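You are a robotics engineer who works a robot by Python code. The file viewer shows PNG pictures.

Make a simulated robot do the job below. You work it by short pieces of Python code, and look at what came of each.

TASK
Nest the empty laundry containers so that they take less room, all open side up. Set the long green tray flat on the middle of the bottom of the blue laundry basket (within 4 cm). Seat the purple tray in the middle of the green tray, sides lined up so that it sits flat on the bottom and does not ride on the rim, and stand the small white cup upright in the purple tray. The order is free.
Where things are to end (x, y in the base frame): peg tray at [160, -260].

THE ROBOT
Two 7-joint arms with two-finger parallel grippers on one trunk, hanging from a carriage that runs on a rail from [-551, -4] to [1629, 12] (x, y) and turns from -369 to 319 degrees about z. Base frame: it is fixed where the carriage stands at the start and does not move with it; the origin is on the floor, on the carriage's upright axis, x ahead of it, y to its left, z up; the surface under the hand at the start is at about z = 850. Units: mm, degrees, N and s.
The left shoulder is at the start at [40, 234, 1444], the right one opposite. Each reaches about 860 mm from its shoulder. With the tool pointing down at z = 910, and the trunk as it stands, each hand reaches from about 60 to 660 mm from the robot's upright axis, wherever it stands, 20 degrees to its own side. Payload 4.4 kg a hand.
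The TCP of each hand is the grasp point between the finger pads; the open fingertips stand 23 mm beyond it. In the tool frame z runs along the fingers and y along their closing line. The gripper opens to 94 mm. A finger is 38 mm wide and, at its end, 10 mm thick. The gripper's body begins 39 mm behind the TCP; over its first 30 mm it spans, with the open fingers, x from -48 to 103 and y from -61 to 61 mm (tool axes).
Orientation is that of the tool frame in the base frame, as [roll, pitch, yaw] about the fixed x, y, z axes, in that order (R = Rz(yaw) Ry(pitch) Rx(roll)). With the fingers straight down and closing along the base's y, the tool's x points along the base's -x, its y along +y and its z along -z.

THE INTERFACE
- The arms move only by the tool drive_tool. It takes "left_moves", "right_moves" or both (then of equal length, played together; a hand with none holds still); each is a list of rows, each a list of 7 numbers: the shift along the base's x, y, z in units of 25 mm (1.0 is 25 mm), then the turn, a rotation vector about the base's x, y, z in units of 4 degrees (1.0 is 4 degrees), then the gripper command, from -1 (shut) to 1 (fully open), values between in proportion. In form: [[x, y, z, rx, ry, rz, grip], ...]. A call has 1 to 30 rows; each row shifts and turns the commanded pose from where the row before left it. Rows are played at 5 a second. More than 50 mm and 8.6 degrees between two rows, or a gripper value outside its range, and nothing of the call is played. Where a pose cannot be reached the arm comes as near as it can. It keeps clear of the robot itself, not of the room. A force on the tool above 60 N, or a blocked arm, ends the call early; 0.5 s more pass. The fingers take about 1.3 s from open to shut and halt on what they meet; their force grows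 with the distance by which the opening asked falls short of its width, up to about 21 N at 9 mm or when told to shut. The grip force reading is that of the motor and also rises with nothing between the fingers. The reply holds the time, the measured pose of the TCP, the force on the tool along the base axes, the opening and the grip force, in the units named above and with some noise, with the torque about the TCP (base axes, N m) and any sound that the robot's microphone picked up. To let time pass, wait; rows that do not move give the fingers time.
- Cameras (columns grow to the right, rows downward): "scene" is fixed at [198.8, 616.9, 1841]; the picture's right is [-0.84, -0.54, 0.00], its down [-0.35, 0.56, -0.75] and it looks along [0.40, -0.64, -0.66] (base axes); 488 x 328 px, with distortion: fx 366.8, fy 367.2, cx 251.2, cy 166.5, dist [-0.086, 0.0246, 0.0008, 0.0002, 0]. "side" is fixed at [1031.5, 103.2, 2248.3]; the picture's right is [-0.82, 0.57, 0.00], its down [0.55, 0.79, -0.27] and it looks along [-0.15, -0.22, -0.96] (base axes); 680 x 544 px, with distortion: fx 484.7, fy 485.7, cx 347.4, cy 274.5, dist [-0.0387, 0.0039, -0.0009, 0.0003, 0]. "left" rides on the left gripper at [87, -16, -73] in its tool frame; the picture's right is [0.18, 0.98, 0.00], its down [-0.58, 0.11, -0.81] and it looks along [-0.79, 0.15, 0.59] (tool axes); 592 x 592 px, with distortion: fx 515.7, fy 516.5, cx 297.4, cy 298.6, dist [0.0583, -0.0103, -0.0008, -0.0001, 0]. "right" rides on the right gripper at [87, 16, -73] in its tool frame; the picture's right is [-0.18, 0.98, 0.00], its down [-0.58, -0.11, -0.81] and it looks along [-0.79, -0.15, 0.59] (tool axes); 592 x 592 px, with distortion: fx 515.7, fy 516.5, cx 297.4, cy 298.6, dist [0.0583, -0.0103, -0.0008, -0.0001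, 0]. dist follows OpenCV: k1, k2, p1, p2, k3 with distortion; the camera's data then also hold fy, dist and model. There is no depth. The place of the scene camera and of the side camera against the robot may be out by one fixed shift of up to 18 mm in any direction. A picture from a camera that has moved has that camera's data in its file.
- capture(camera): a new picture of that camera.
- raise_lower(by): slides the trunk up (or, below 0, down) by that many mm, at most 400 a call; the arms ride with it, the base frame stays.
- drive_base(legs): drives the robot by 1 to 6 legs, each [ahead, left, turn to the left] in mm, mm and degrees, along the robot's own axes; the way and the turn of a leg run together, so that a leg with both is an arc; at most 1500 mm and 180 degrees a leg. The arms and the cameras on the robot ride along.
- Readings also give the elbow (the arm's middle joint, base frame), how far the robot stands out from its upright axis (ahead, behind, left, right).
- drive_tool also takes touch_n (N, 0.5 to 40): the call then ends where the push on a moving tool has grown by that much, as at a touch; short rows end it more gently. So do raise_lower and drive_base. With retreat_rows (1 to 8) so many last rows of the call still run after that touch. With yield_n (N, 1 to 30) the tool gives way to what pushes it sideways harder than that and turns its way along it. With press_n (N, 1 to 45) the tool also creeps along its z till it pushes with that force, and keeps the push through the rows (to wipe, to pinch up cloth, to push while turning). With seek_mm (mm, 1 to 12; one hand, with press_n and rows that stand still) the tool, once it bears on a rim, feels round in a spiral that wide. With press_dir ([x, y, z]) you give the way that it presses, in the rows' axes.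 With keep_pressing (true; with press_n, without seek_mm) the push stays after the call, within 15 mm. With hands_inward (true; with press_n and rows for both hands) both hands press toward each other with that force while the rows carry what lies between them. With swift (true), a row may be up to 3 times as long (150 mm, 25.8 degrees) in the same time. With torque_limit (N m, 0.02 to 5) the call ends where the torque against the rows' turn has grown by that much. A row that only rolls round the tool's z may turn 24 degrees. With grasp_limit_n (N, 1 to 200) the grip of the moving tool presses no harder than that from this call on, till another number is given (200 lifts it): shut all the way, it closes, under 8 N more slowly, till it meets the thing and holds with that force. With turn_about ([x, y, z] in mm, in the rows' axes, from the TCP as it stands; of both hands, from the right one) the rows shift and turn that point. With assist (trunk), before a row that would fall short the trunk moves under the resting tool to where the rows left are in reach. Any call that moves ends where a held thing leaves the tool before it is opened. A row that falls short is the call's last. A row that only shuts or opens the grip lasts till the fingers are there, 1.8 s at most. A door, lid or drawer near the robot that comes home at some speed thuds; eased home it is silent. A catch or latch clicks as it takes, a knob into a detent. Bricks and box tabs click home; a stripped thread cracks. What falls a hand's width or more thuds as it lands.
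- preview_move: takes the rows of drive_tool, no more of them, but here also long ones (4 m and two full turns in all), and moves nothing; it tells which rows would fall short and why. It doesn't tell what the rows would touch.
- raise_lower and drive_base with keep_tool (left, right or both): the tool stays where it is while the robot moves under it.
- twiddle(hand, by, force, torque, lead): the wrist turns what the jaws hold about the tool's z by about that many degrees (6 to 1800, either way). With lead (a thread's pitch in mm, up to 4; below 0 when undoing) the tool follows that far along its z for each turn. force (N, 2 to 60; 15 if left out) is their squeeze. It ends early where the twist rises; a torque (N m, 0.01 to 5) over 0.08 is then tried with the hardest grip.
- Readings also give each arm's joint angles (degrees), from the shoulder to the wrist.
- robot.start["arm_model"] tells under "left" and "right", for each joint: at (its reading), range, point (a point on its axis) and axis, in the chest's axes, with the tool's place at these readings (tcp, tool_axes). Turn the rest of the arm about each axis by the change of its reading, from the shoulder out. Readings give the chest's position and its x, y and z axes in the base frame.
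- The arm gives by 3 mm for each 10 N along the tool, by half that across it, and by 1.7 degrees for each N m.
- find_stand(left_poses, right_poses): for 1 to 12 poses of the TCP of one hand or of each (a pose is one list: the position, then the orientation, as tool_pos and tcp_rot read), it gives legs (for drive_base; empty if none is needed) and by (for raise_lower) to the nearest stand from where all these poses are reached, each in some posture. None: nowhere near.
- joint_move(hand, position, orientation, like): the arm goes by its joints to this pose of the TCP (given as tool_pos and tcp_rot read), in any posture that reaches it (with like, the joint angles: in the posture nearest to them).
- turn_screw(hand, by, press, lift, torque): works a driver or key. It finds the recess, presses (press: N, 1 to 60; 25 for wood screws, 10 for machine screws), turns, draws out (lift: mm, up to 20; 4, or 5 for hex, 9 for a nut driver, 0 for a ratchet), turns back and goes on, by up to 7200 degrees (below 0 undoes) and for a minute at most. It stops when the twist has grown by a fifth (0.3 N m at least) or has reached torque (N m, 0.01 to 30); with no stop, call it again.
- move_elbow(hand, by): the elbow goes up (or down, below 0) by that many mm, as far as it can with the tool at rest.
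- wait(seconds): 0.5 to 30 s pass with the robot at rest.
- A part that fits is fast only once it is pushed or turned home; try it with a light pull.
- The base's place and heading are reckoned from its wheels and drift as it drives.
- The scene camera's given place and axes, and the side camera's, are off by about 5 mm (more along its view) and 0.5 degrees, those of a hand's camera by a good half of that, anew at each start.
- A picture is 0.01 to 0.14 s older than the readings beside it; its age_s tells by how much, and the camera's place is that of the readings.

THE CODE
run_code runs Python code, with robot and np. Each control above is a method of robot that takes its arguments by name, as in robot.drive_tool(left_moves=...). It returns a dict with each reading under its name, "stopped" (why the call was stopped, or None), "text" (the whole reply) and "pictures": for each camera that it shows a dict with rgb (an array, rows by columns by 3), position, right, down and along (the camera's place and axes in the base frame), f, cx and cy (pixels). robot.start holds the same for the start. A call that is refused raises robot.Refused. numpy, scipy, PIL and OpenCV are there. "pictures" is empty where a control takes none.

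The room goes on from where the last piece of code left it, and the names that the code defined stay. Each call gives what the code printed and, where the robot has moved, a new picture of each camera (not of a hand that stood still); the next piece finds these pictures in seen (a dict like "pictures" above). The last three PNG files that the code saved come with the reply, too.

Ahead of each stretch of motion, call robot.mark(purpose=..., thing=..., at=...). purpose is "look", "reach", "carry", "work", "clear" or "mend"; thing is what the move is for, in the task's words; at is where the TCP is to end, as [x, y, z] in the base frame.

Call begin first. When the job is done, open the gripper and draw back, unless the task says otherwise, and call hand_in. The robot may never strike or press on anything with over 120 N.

Request:
begin()

```text
The code runs in /workdir/runs/start0.
clock: 0.0
left_tool_pos: [449.0, -27.5, 1187.7]
left_tcp_rot: [179.9, -0.1, 179.9]
left_ft_force: [0.9, 0.1, -1.0]
left_wrist_torque: [0.01, 0.0, -0.02]
left_finger_gap: 94.1
left_gripper_force: 0.0
left_joint angles: [52.5, 7.9, -60.9, 101.3, 54.2, -115.2, 75.3]
left_elbow: [349.3, 257.8, 1224.9]
right_tool_pos: [466.6, -442.5, 1106.0]
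right_tcp_rot: [-180.0, 0.0, -180.0]
right_ft_force: [-0.4, 0.3, -0.8]
right_wrist_torque: [0.0, -0.04, 0.02]
right_finger_gap: 94.0
right_gripper_force: 0.0
right_joint angles: [16.9, 33.2, 2.1, 98.4, 34.5, -115.1, 3.1]
right_elbow: [163.2, -441.2, 1150.1]
trunk travel left (down, up): [-581.0, 189.0]
robot x, y, heading: [2.4, 1.9, 0.0]
stands out: [515.0, 94.0, 327.0, 514.0]
chest position: [-0.5, -1.0, 1443.9]
chest axes: [[1.0, 0.0, 0.0], [0.0, 1.0, 0.0], [0.0, 0.0, 1.0]]
at 0 s; pictures: scene, right, left, side
```

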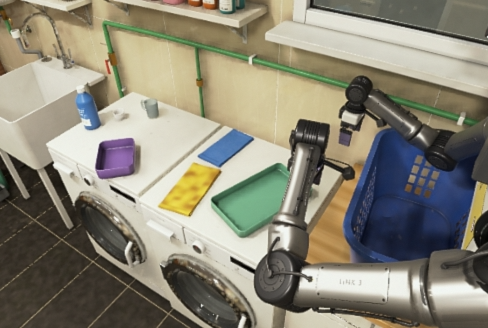

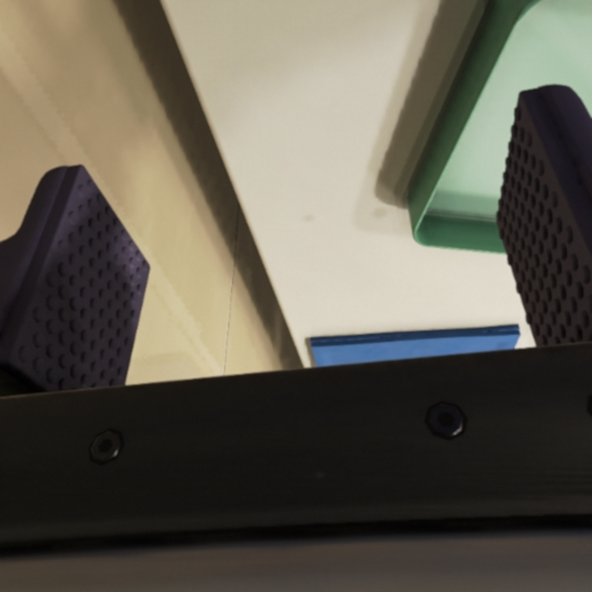

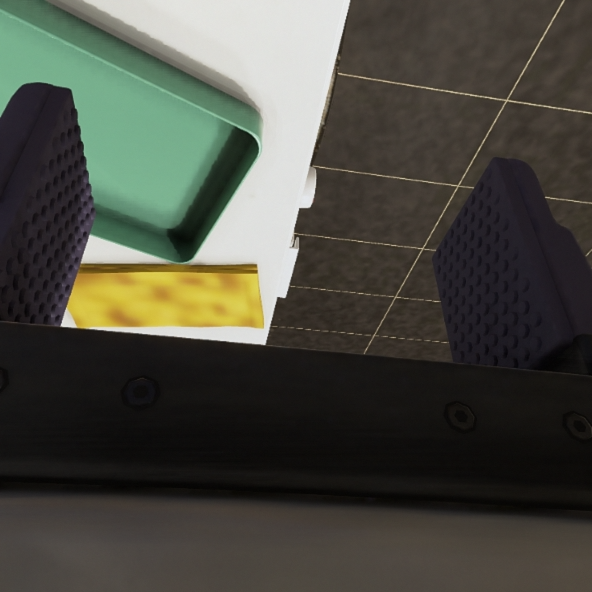

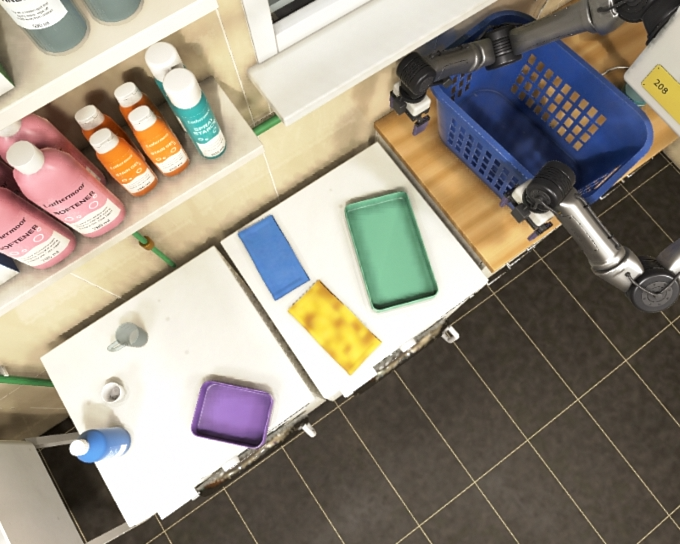

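```python
import cv2, numpy as np, json
from PIL import Image
S=robot.start
print(S.keys())
for k,p in S['pictures'].items():
    print(k,{a:(b if a!='rgb' else b.shape) for a,b in p.items()})
print(json.dumps(S['arm_model'],default=lambda o:np.array(o).tolist()))
def up(p,name,box=None,s=3):
    im=p['rgb'] if isinstance(p,dict) else p
    if box: im=im[box[1]:box[3],box[0]:box[2]]
    im=cv2.resize(np.array(im),None,fx=s,fy=s,interpolation=cv2.INTER_CUBIC)
    Image.fromarray(im).save(name)
P0=S['pictures']
up(P0['scene'],'scene.png',s=3)
up(P0['side'],'side.png',s=2.5)
```

```text
dict_keys(['stopped', 'text', 'clock', 'left_tool_pos', 'left_tcp_rot', 'left_ft_force', 'left_wrist_torque', 'left_finger_gap', 'left_gripper_force', 'left_joint angles', 'left_elbow', 'right_tool_pos', 'right_tcp_rot', 'right_ft_force', 'right_wrist_torque', 'right_finger_gap', 'right_gripper_force', 'right_joint angles', 'right_elbow', 'trunk travel left (down, up)', 'robot x, y, heading', 'stands out', 'chest position', 'chest axes', 'pictures', 'arm_model'])
scene {'position': array([ 198.8,  616.9, 1841. ]), 'right': array([-0.8437, -0.5368,  0.    ]), 'down': array([-0.3533,  0.5553, -0.7529]), 'along': array([ 0.4041, -0.6352, -0.6581]), 'f': 366.8, 'cx': 251.2, 'cy': 166.5, 'fy': 367.2, 'dist': array([-0.086 ,  0.0246,  0.0008,  0.0002,  0.    ]), 'model': 'radial', 'age_s': 0.098, 'rgb': (328, 488, 3)}
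right {'position': array([ 379.5, -425.7, 1179.8]), 'right': array([1.851e-01, 9.827e-01, 1.000e-04]), 'down': array([ 0.5809, -0.1095,  0.8065]), 'along': array([ 0.7926, -0.1493, -0.5911]), 'f': 515.7, 'cx': 297.4, 'cy': 298.6, 'fy': 516.5, 'dist': array([ 0.0583, -0.0103, -0.0008, -0.0001,  0.    ]), 'model': 'radial', 'age_s': 0.025, 'rgb': (592, 592, 3)}
left {'position': array([ 361.9,  -43.9, 1261.5]), 'right': array([-1.850e-01,  9.828e-01,  8.000e-04]), 'down': array([0.5811, 0.1087, 0.8066]), 'along': array([ 0.7926,  0.1496, -0.5912]), 'f': 515.7, 'cx': 297.4, 'cy': 298.6, 'fy': 516.5, 'dist': array([ 0.0583, -0.0103, -0.0008, -0.0001,  0.    ]), 'model': 'radial', 'age_s': 0.029, 'rgb': (592, 592, 3)}
side {'position': array([1031.5,  103.2, 2248.3]), 'right': array([-0.8208,  0.5713,  0.    ]), 'down': array([ 0.5504,  0.7907, -0.268 ]), 'along': array([-0.1531, -0.22  , -0.9634]), 'f': 484.7, 'cx': 347.4, 'cy': 274.5, 'fy': 485.7, 'dist': array([-0.0387,  0.0039, -0.0009,  0.0003,  0.    ]), 'model': 'radial', 'age_s': 0.065, 'rgb': (544, 680, 3)}
{"left": {"at": [52.54, 7.91, -60.89, 101.3, 54.21, -115.17, 75.31], "range": [[-66.0, 170.0], [-23.0, 147.0], [-147.0, 147.0], [2.0, 144.0], [-164.0, 164.0], [-115.0, 115.0], [-172.0, 172.0]], "point": [[40.0, 161.4, 0.0], [40.0, 234.3, 0.0], [128.3, 249.8, -67.7], [346.7, 258.8, -215.8], [397.1, 166.5, -188.1], [447.9, -27.3, -94.0], [447.9, -27.3, -149.0]], "axis": [[0.0, -1.0, 0.0], [0.6082, 0.0, 0.7938], [-0.7863, -0.1376, 0.6024], [-0.4782, -0.4819, -0.7342], [-0.2296, 0.8755, -0.4251], [-0.9673, -0.2537, 0.0], [0.0001, -0.0002, 1.0]], "slides": [false, false, false, false, false, false, false], "tcp": [447.9, -27.2, -256.0], "tool_axes": [[-1.0, -0.0002, 0.0001], [-0.0002, 1.0, 0.0002], [-0.0001, 0.0002, -1.0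]]}, "right": {"at": [16.95, 33.23, 2.1, 98.36, 34.49, -115.05, 3.13], "range": [[-66.0, 170.0], [-23.0, 147.0], [-147.0, 147.0], [2.0, 144.0], [-164.0, 164.0], [-115.0, 115.0], [-172.0, 172.0]], "point": [[40.0, -161.4, 0.0], [40.0, -234.4, 0.0], [67.4, -295.9, -89.9], [161.0, -440.5, -289.9], [267.1, -452.5, -269.2], [467.3, -441.6, -175.4], [467.3, -441.6, -230.4]], "axis": [[0.0, -1.0, 0.0], [-0.9566, 0.0, -0.2915], [0.2438, -0.548, -0.8001], [-0.1946, -0.8359, 0.5132], [0.9046, 0.0494, 0.4235], [0.0544, -0.9985, 0.0002], [0.0, -0.0002, -1.0]], "slides": [false, false, false, false, false, false, false], "tcp": [467.3, -441.6, -337.4], "tool_axes": [[-1.0, 0.0001, 0.0], [0.0001, 1.0, -0.0002], [0.0, -0.0002, -1.0]]}}
at 0 s; pictures: scene.png, side.png
```

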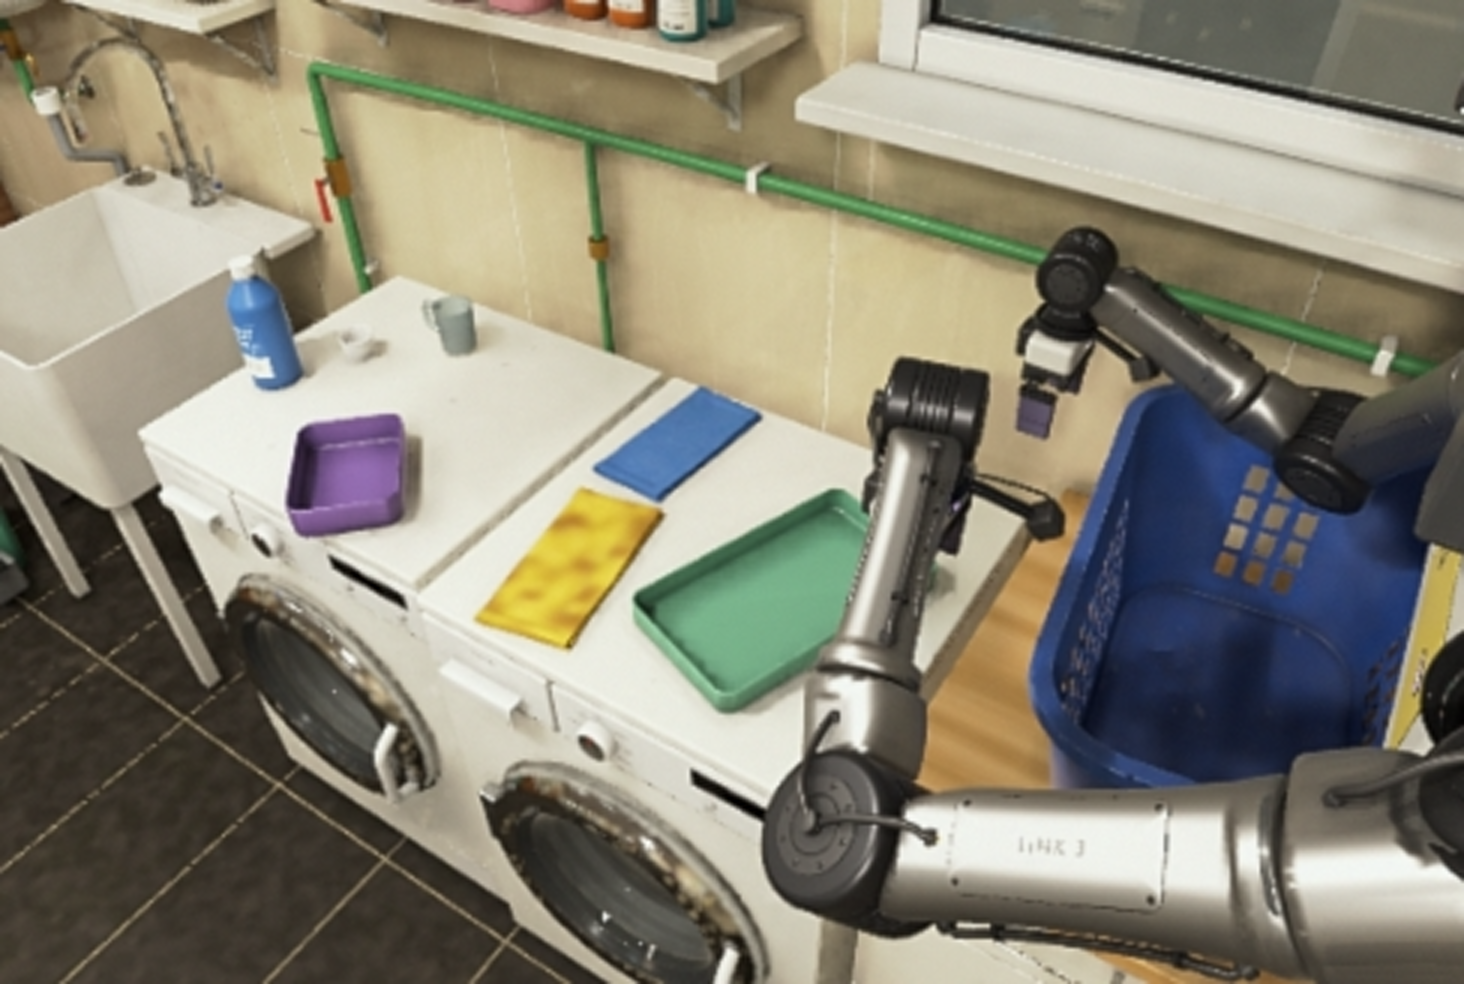

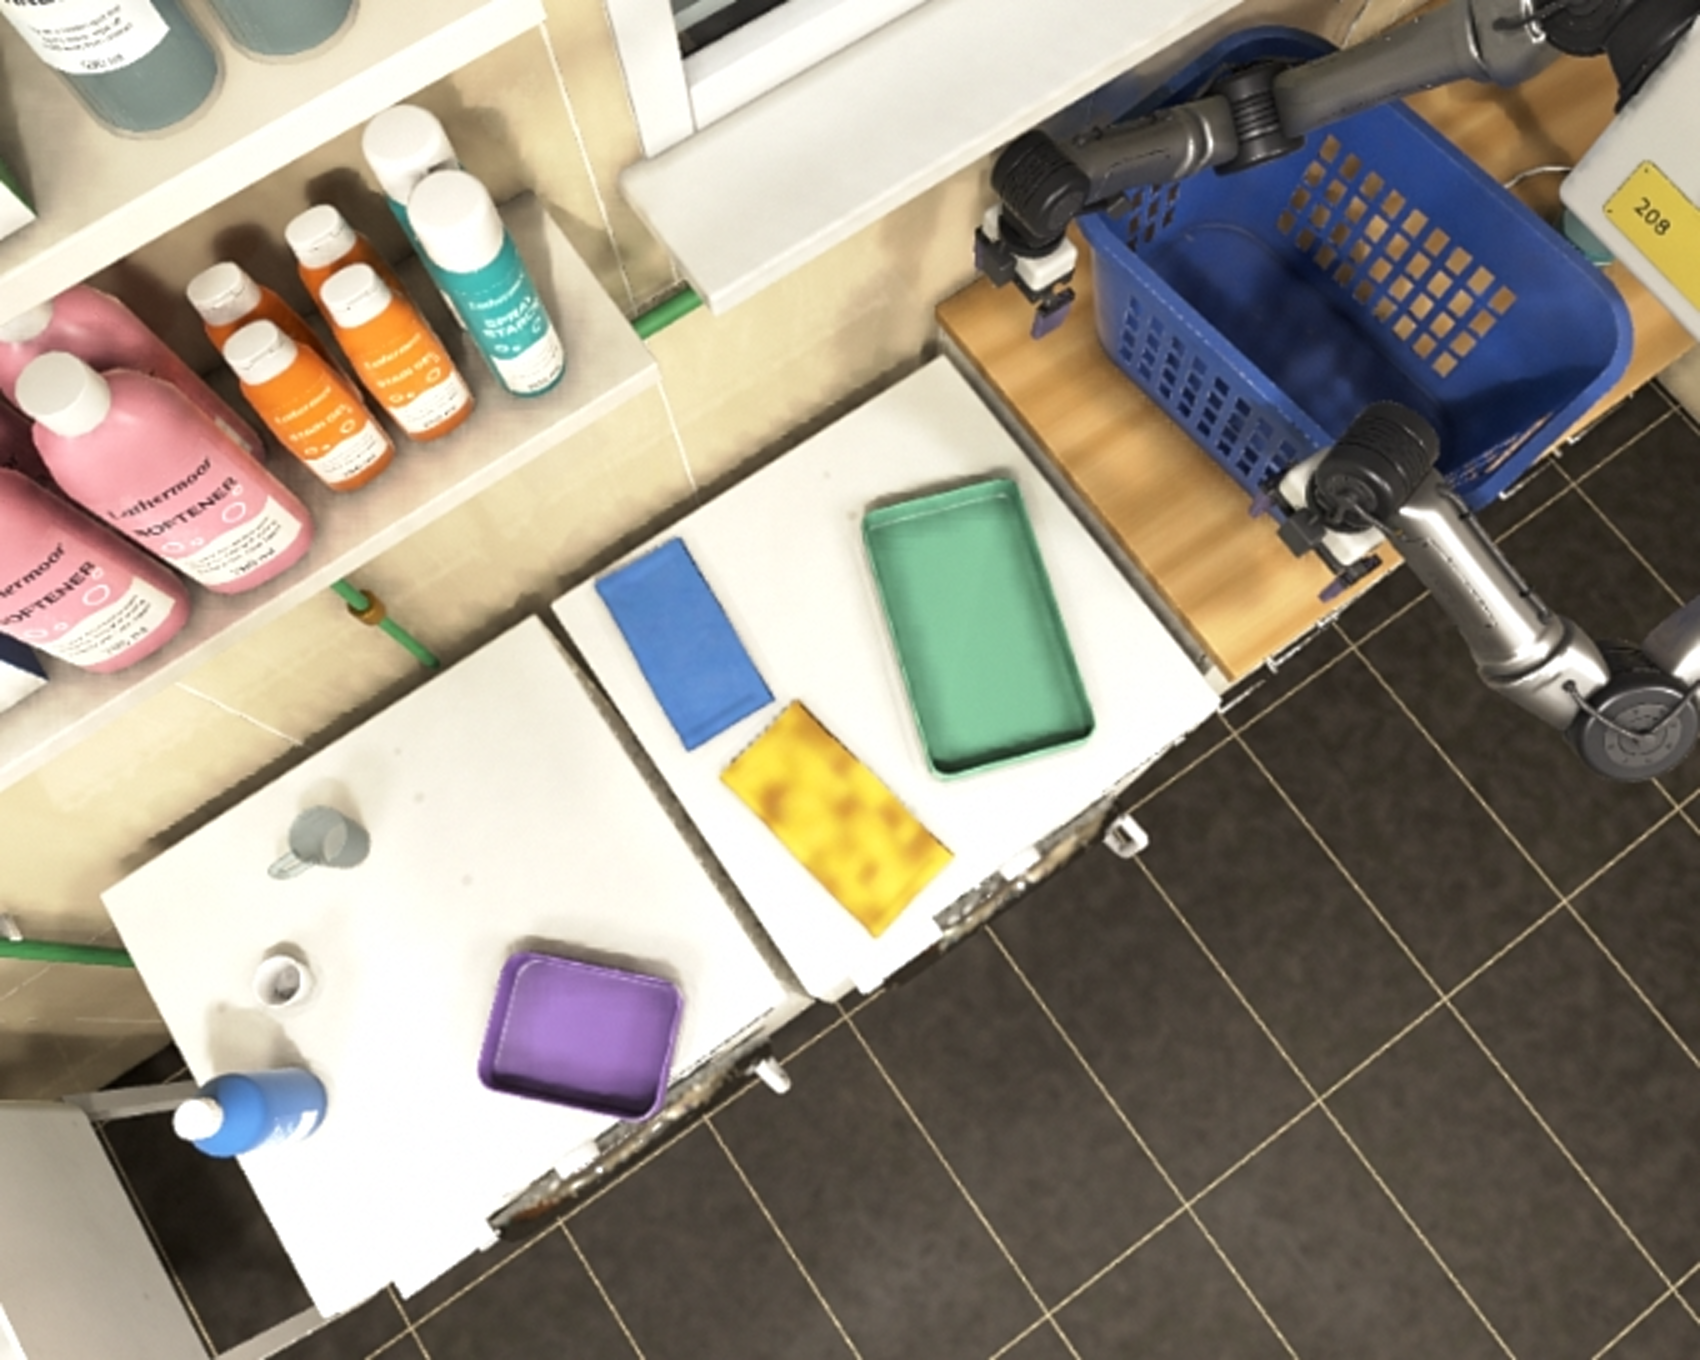

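```python
from scipy.spatial.transform import Rotation as Rot
def K(p): return np.array([[p['f'],0,p['cx']],[0,p.get('fy',p['f']),p['cy']],[0,0,1.]])
def Rm(p): return np.array([p['right'],p['down'],p['along']],float)
def ray(p,u,v):
    x=cv2.undistortPoints(np.array([[[u,v]]],float),K(p),np.array(p['dist'],float))[0,0]
    d=Rm(p).T@np.array([x[0],x[1],1.]); return np.array(p['position'],float),d/np.linalg.norm(d)
def onz(p,u,v,z):
    o,d=ray(p,u,v); return o+d*(z-o[2])/d[2]
def proj(p,X):
    X=np.atleast_2d(np.array(X,float)); c=(X-p['position'])@Rm(p).T
    return cv2.projectPoints(c,np.zeros(3),np.zeros(3),K(p),np.array(p['dist'],float))[0][:,0]
def tri(*obs):
    A=np.zeros((3,3));b=np.zeros(3);rs=[]
    for p,u,v in obs:
        o,d=ray(p,u,v);M=np.eye(3)-np.outer(d,d);A+=M;b+=M@o;rs.append((o,M))
    X=np.linalg.solve(A,b); return X.round(1),[round(float(np.linalg.norm(M@(X-o))),1) for o,M in rs]
def avg(cam,n=8):
    ps=[robot.capture(camera=cam)['pictures'][cam] for i in range(n)]
    p=dict(ps[-1]); p['rgb']=np.mean([q['rgb'].astype(float) for q in ps],0).round().astype(np.uint8); return p
def crop(p,name,box,s=8,grid=10,pts=None,gam=1,lines=None):
    im=np.array(p['rgb'][box[1]:box[3],box[0]:box[2]])
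    if gam!=1: im=(255*(im/255.)**gam).astype(np.uint8)
    im=cv2.resize(im,None,fx=s,fy=s,interpolation=cv2.INTER_CUBIC)
    f=lambda u,v:(int(round((u-box[0]+.5)*s)),int(round((v-box[1]+.5)*s)))
    for u in range((box[0]//grid+1)*grid,box[2],grid):
        x=f(u,0)[0]; cv2.line(im,(x,0),(x,8),(255,0,0),1); cv2.putText(im,str(u),(x-12,20),0,.4,(255,0,0),1)
    for v in range((box[1]//grid+1)*grid,box[3],grid):
        y=f(0,v)[1]; cv2.line(im,(0,y),(8,y),(255,0,0),1); cv2.putText(im,str(v),(10,y+4),0,.4,(255,0,0),1)
    if pts is not None:
        for u,v in pts: cv2.circle(im,f(u,v),2,(255,0,0),-1)
    if lines is not None:
        for i,L in enumerate(lines):
            col=[(255,0,0),(255,255,0),(0,255,255),(255,0,255)][i%4]
            cv2.polylines(im,[np.array([f(u,v) for u,v in L],np.int32)],False,col,1,cv2.LINE_AA)
    Image.fromarray(im).save(name)
A0={c:avg(c) for c in ['scene','side','left','right']}
crop(A0['side'],'a.png',(325,175,455,325),7)
crop(A0['scene'],'b.png',(195,150,325,250),8)
crop(A0['side'],'c.png',(410,0,680,230),5,grid=20,gam=.7)
```

```text
at 0 s; pictures: a.png, b.png, c.png
```

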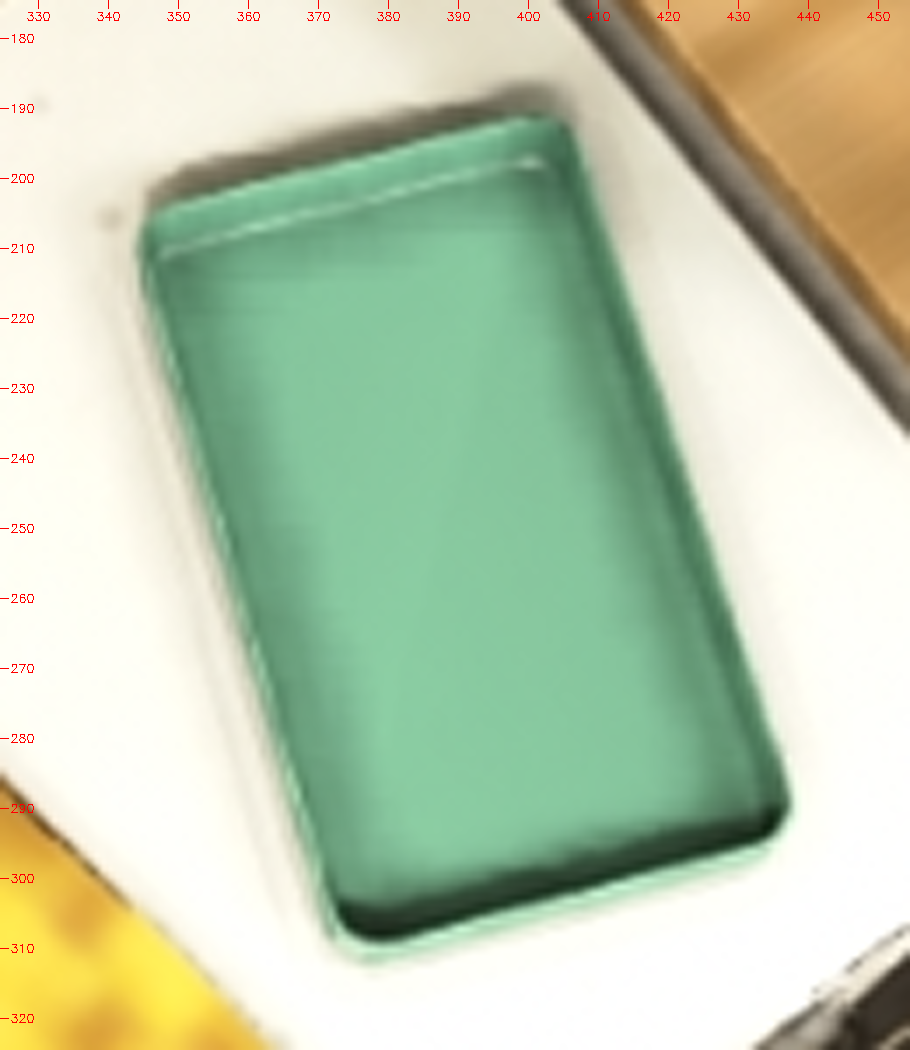

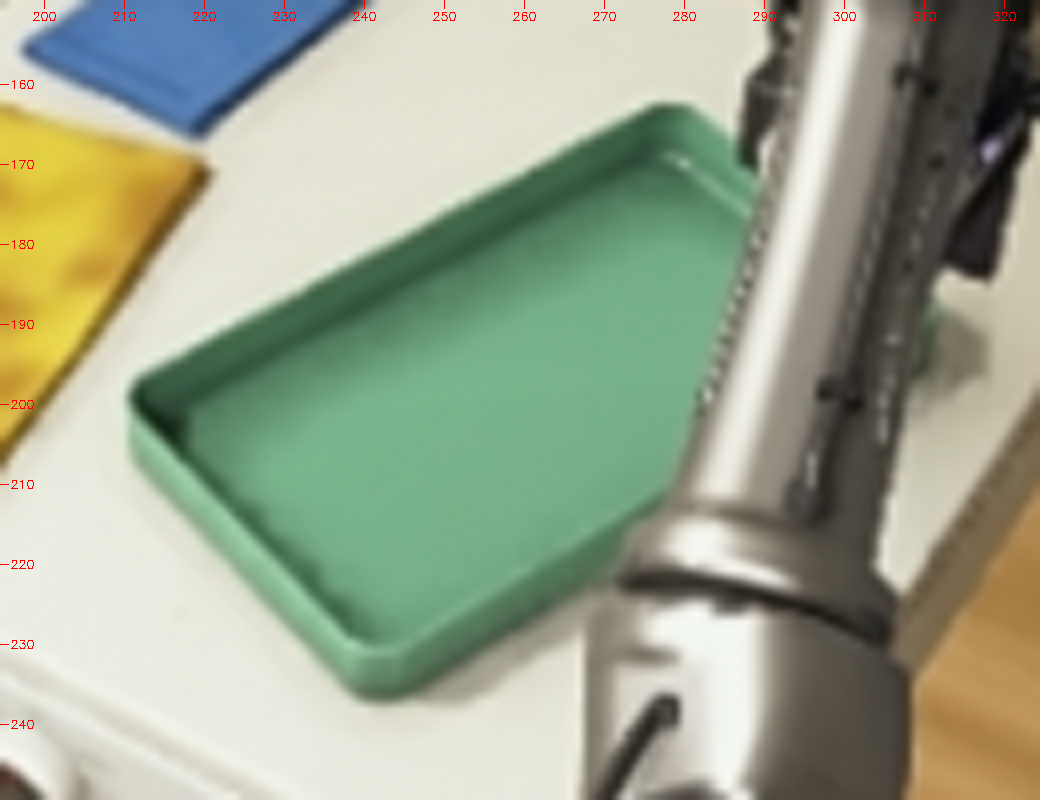

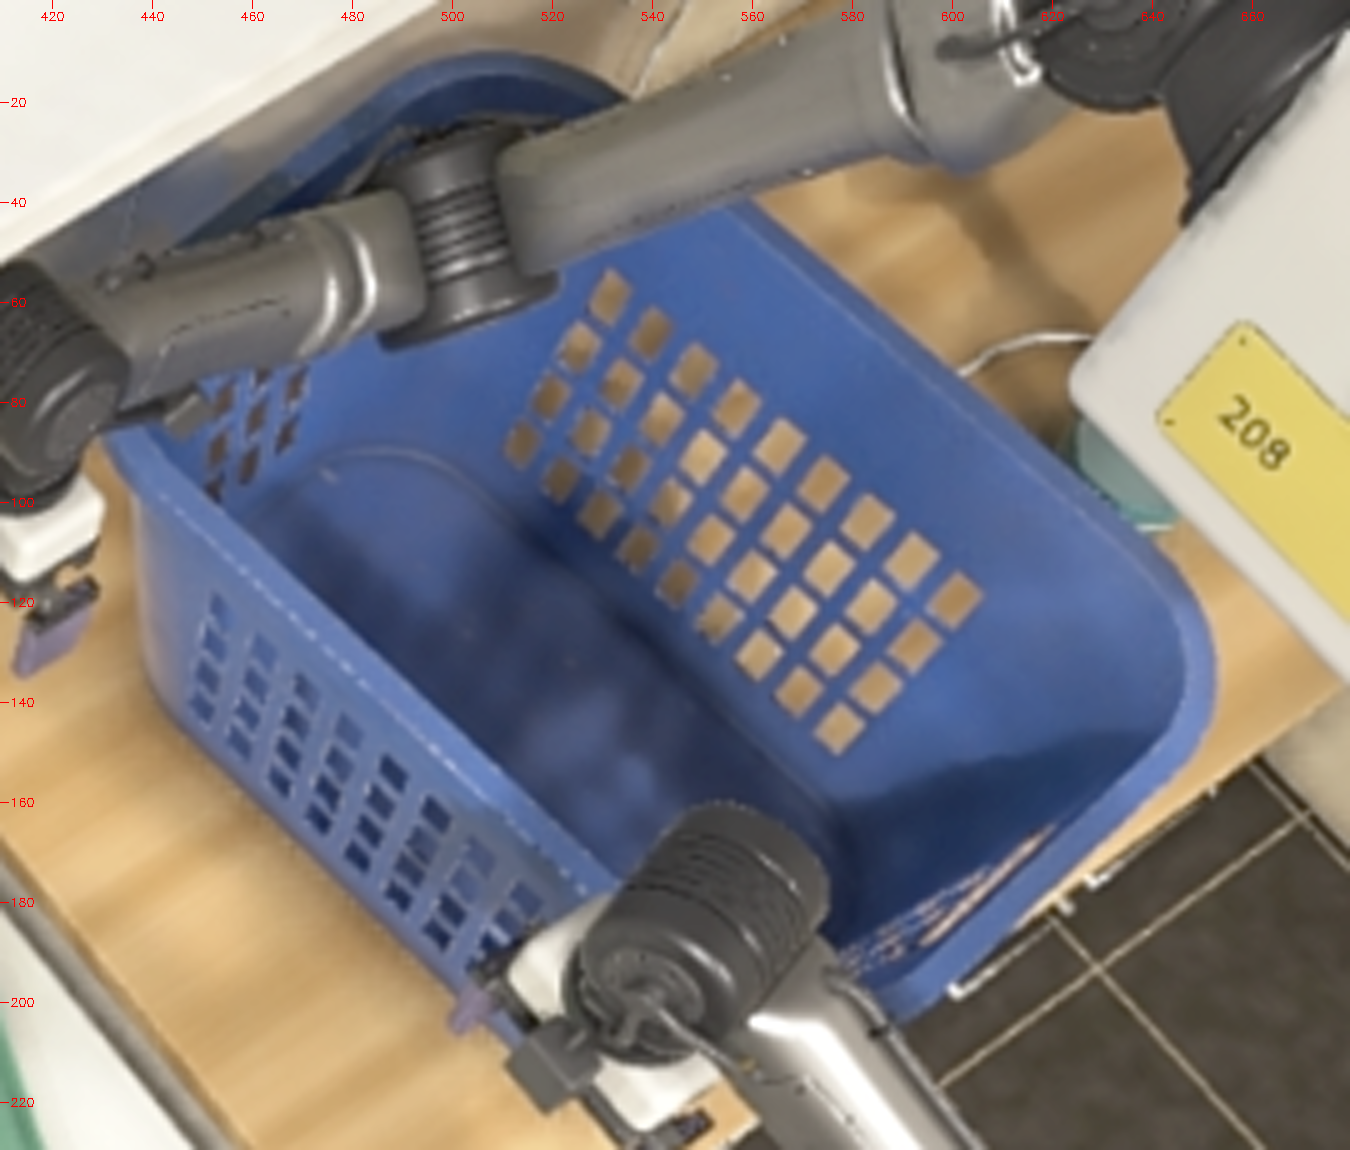

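```python
crop(A0['scene'],'a.png',(325,110,488,290),6,grid=20,gam=.6)
crop(A0['side'],'b.png',(60,305,290,470),6,grid=20,gam=1.5)
crop(A0['scene'],'c.png',(65,75,175,190),10,gam=1.3)
```

```text
at 0 s; pictures: a.png, b.png, c.png
```

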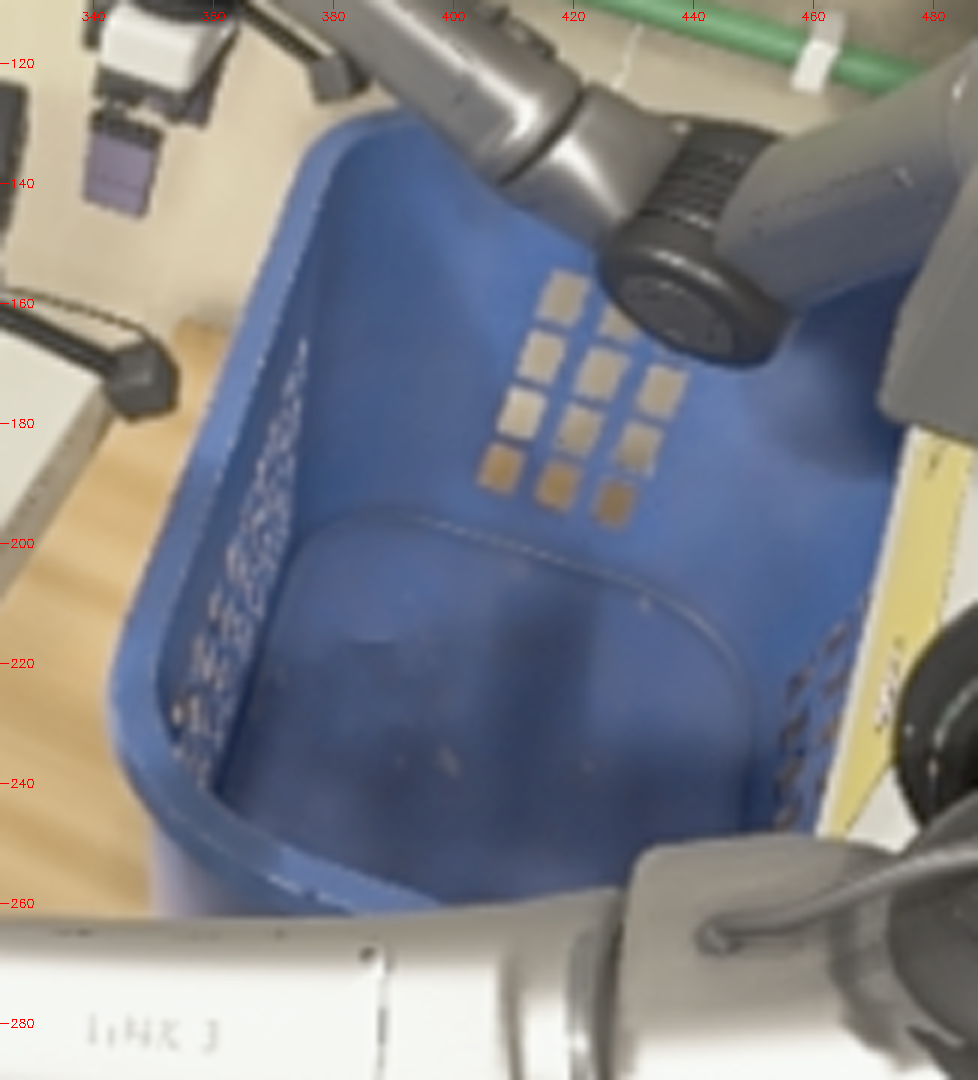

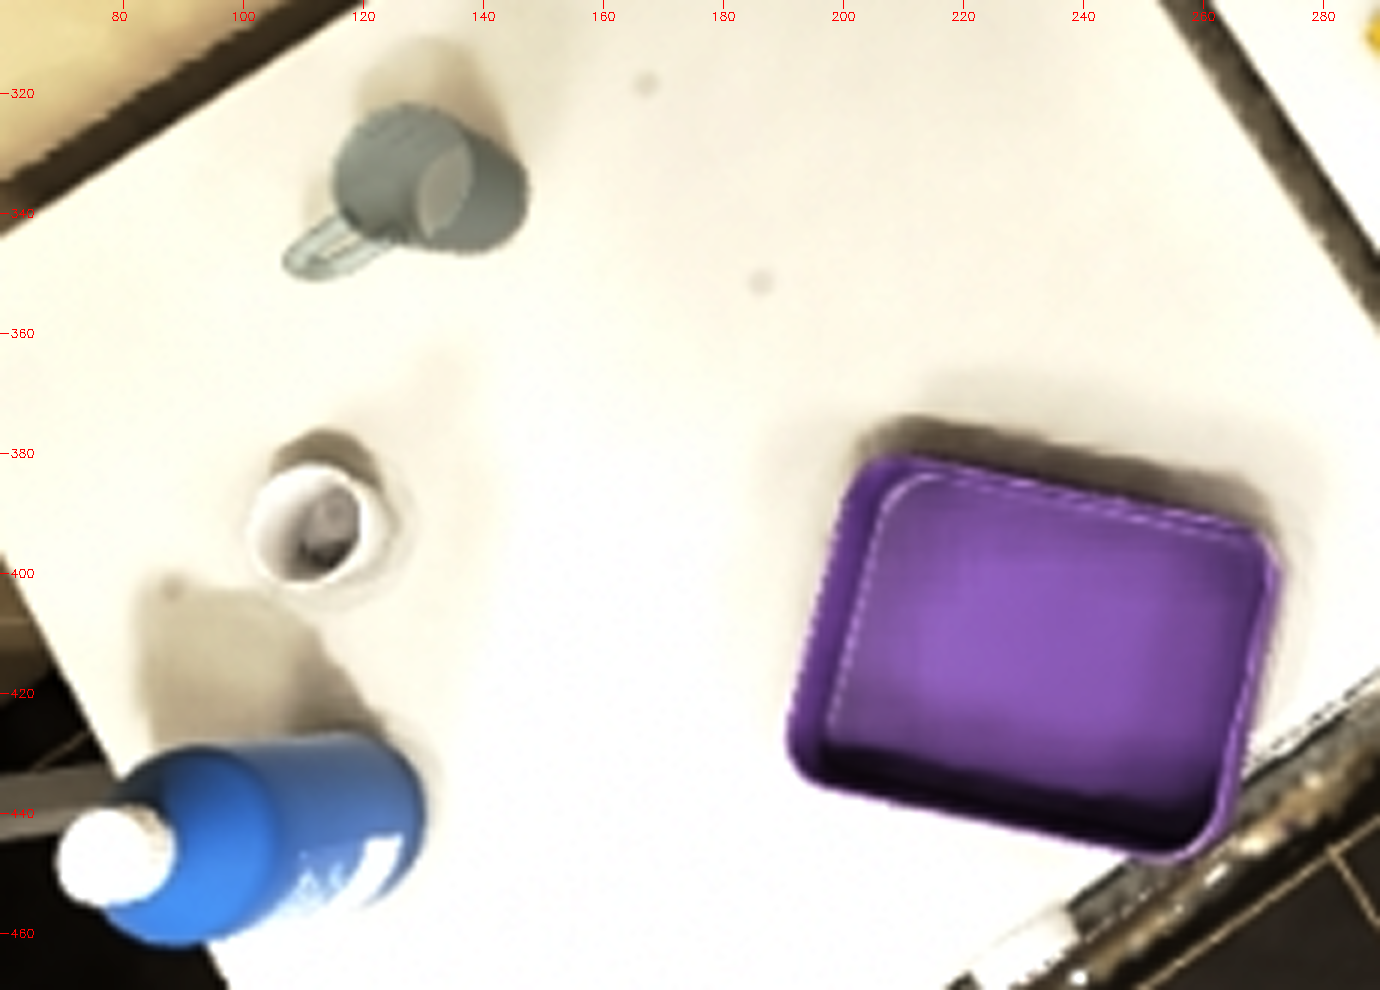

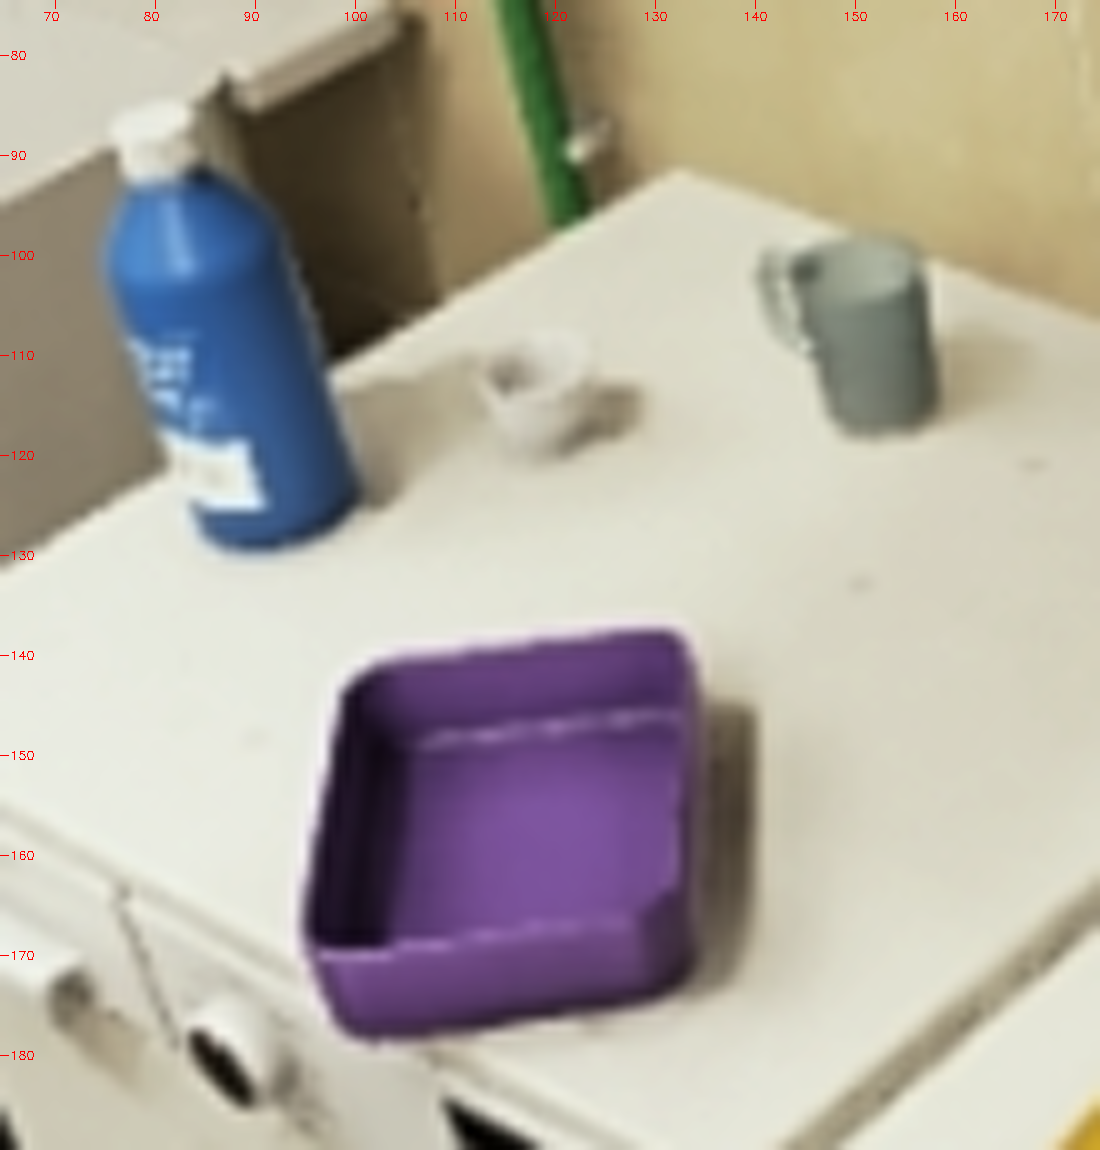

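```python
crop(A0['left'],'a.png',(0,0,360,360),3,grid=20)
crop(A0['right'],'b.png',(260,0,592,380),3,grid=20)
crop(A0['side'],'c.png',(200,130,500,420),4,grid=20,gam=1.5)
```

```text
at 0 s; pictures: a.png, b.png, c.png
```

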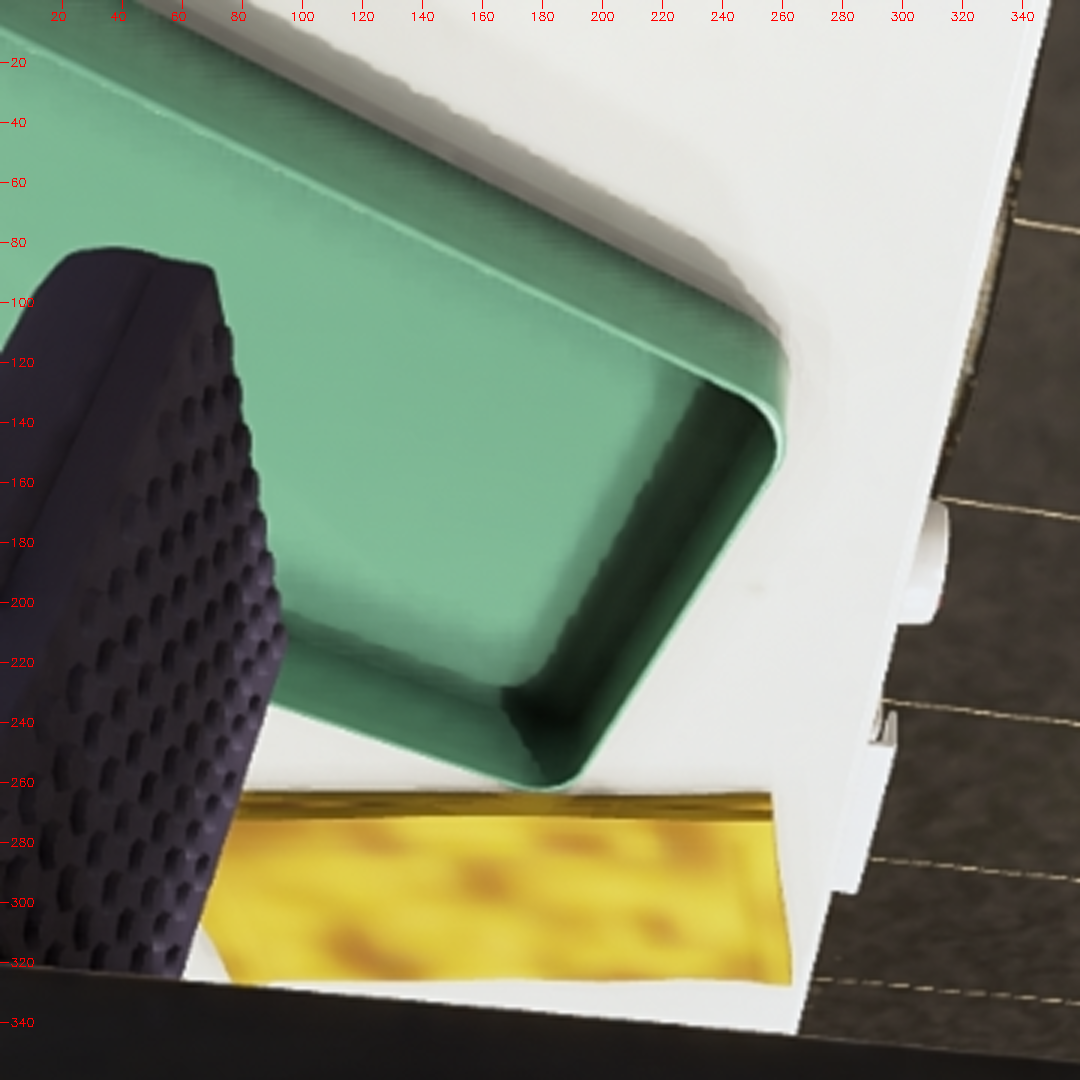

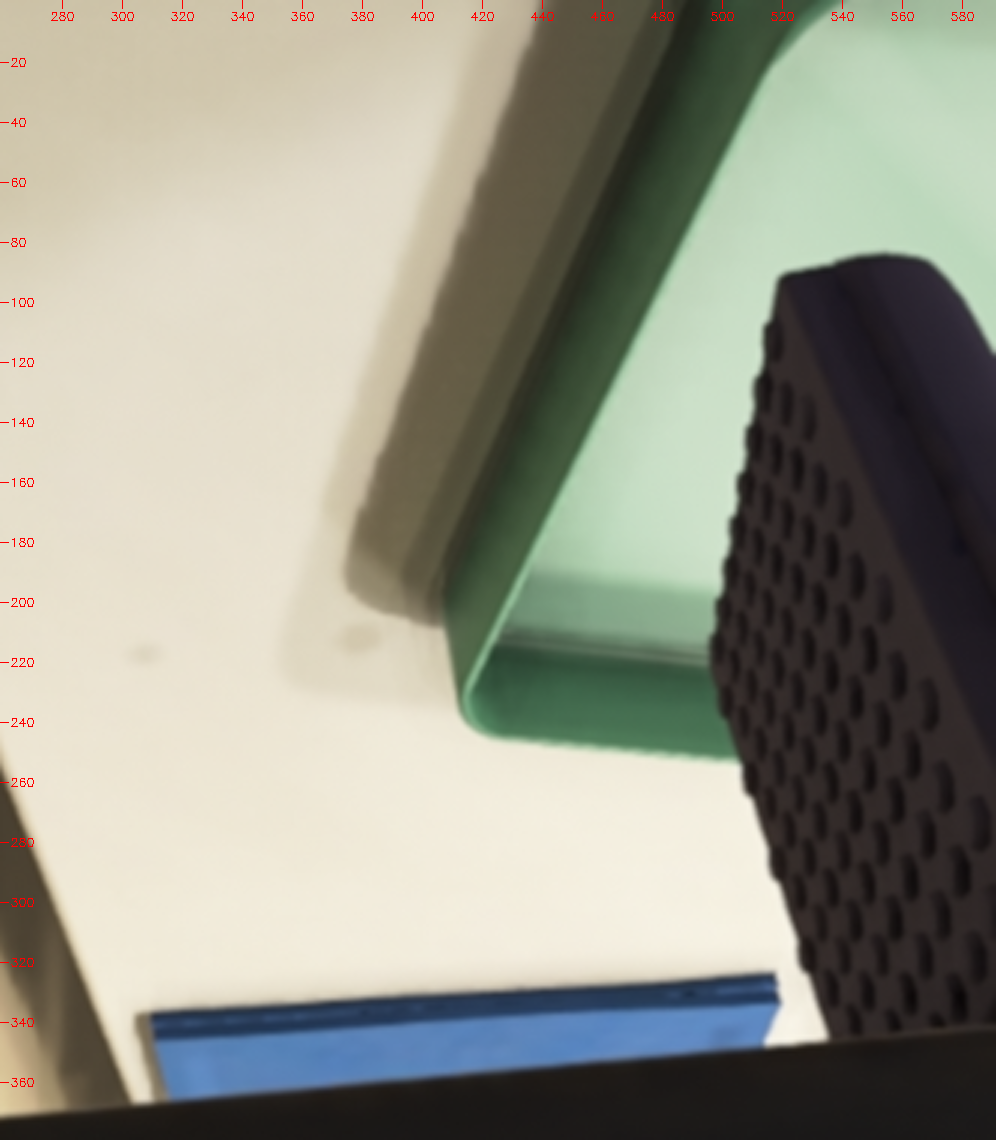

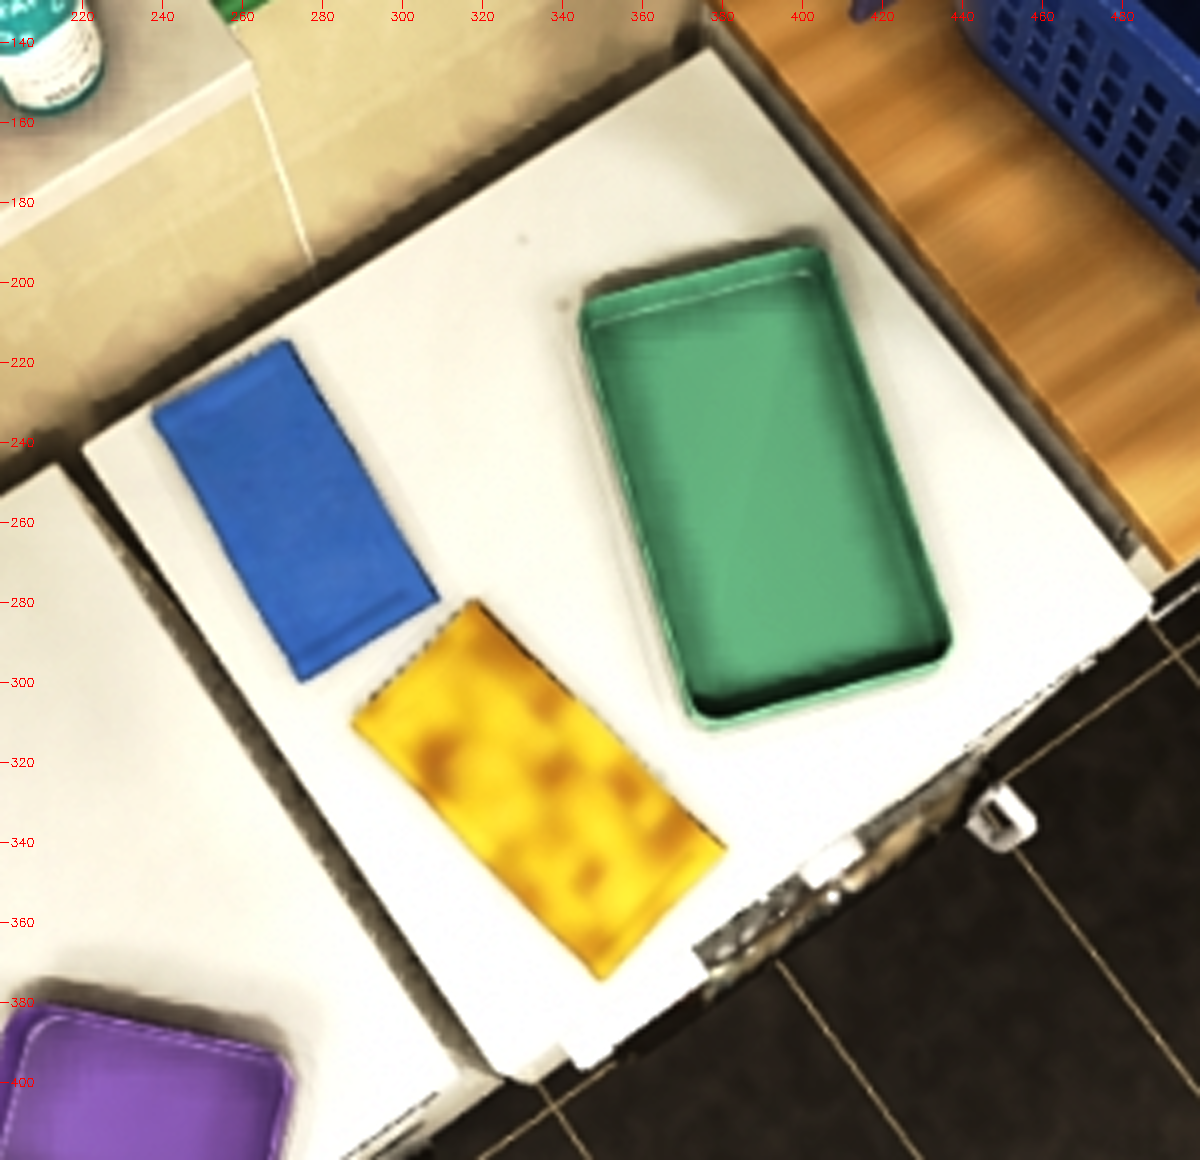

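```python
sd,sc,lf,rt=A0['side'],A0['scene'],A0['left'],A0['right']
C=dict(
s1=[(sd,330,189.3),(rt,307.5,217.3)],
s2=[(sd,340.3,205.5),(rt,378.5,212)],
s3=[(sd,167.1,318.3),(sc,168,121)],
s4=[(sd,186.3,351.4),(sc,150.5,132.8)],
mc=[(sd,40.5,358),(sc,132.5,91.5)],
bA=[(sd,271.5,214),(rt,310.5,345.5),(sc,253.7,137.7)],
bD=[(sd,309.5,279.5),(rt,519,333),(sc,219.3,165.5)],
bC=[(sd,274.8,300),(sc,197.3,155.3)],
y1=[(sd,381,342),(lf,257,272),(sc,189.5,213.5)],
y2=[(sd,350,374.5),(lf,263.5,327),(sc,158.5,206)],
y3=[(sd,287.5,309.7),(lf,77,328),(sc,194,162.5)],
)
for k,o in C.items():
    print(k,tri(*o))
    for q in o: print('    ',onz(*q,850 if k[0] in 'sm' else 860).round(1))
crop(sc,'a.png',(140,115,270,225),9)
```

```text
s1 (array([ 697. , -475.1,  855.6]), [1.6, 1.6])
     [ 695.5 -475.7  850. ]
     [ 703.4 -477.6  850. ]
s2 (array([ 702. , -412.8,  855.1]), [2.9, 2.9])
     [ 700.1 -411.7  850. ]
     [ 708.7 -415.2  850. ]
s3 (array([1321.6, -406.4,  851.4]), [2.6, 2.6])
     [1320.5 -409.2  850. ]
     [1324.2 -405.3  850. ]
s4 (array([1323. , -289.6,  852.8]), [3.0, 3.0])
     [1322.  -292.9  850. ]
     [1327.4 -289.3  850. ]
mc (array([1686. , -517.7,  849.8]), [1.5, 1.5])
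     [1685.1 -518.9  850. ]
     [1686.3 -516.1  850. ]
bA (array([ 895.4, -504.4,  862.5]), [2.5, 3.9, 4.6])
     [ 892.6 -506.2  860. ]
     [ 904.4 -508.6  860. ]
     [ 896.6 -500.7  860. ]
bD (array([ 914.4, -267.5,  860.7]), [3.3, 4.7, 2.1])
     [ 911.9 -265.4  860. ]
     [ 920.5 -270.2  860. ]
     [ 914.3 -265.3  860. ]
bC (array([1031.1, -270.4,  859.8]), [1.8, 1.8])
     [1030.  -271.9  860. ]
     [1031.6 -268.4  860. ]
y1 (array([848. ,   2.6, 864. ]), [3.5, 4.7, 1.5])
     [846.3   5.6 860. ]
     [855.   -1.3 860. ]
     [850.2   1.8 860. ]
y2 (array([973.3,  28.2, 857.6]), [2.4, 6.5, 4.7])
     [971.6  29.9 860. ]
     [976.1  22.9 860. ]
     [968.8  35.1 860. ]
y3 (array([1015. , -227.5,  862.8]), [1.8, 5.8, 4.3])
     [1015.1 -226.3  860. ]
     [1026.5 -235.1  860. ]
     [1013.7 -224.5  860. ]
at 0 s; pictures: a.png
```

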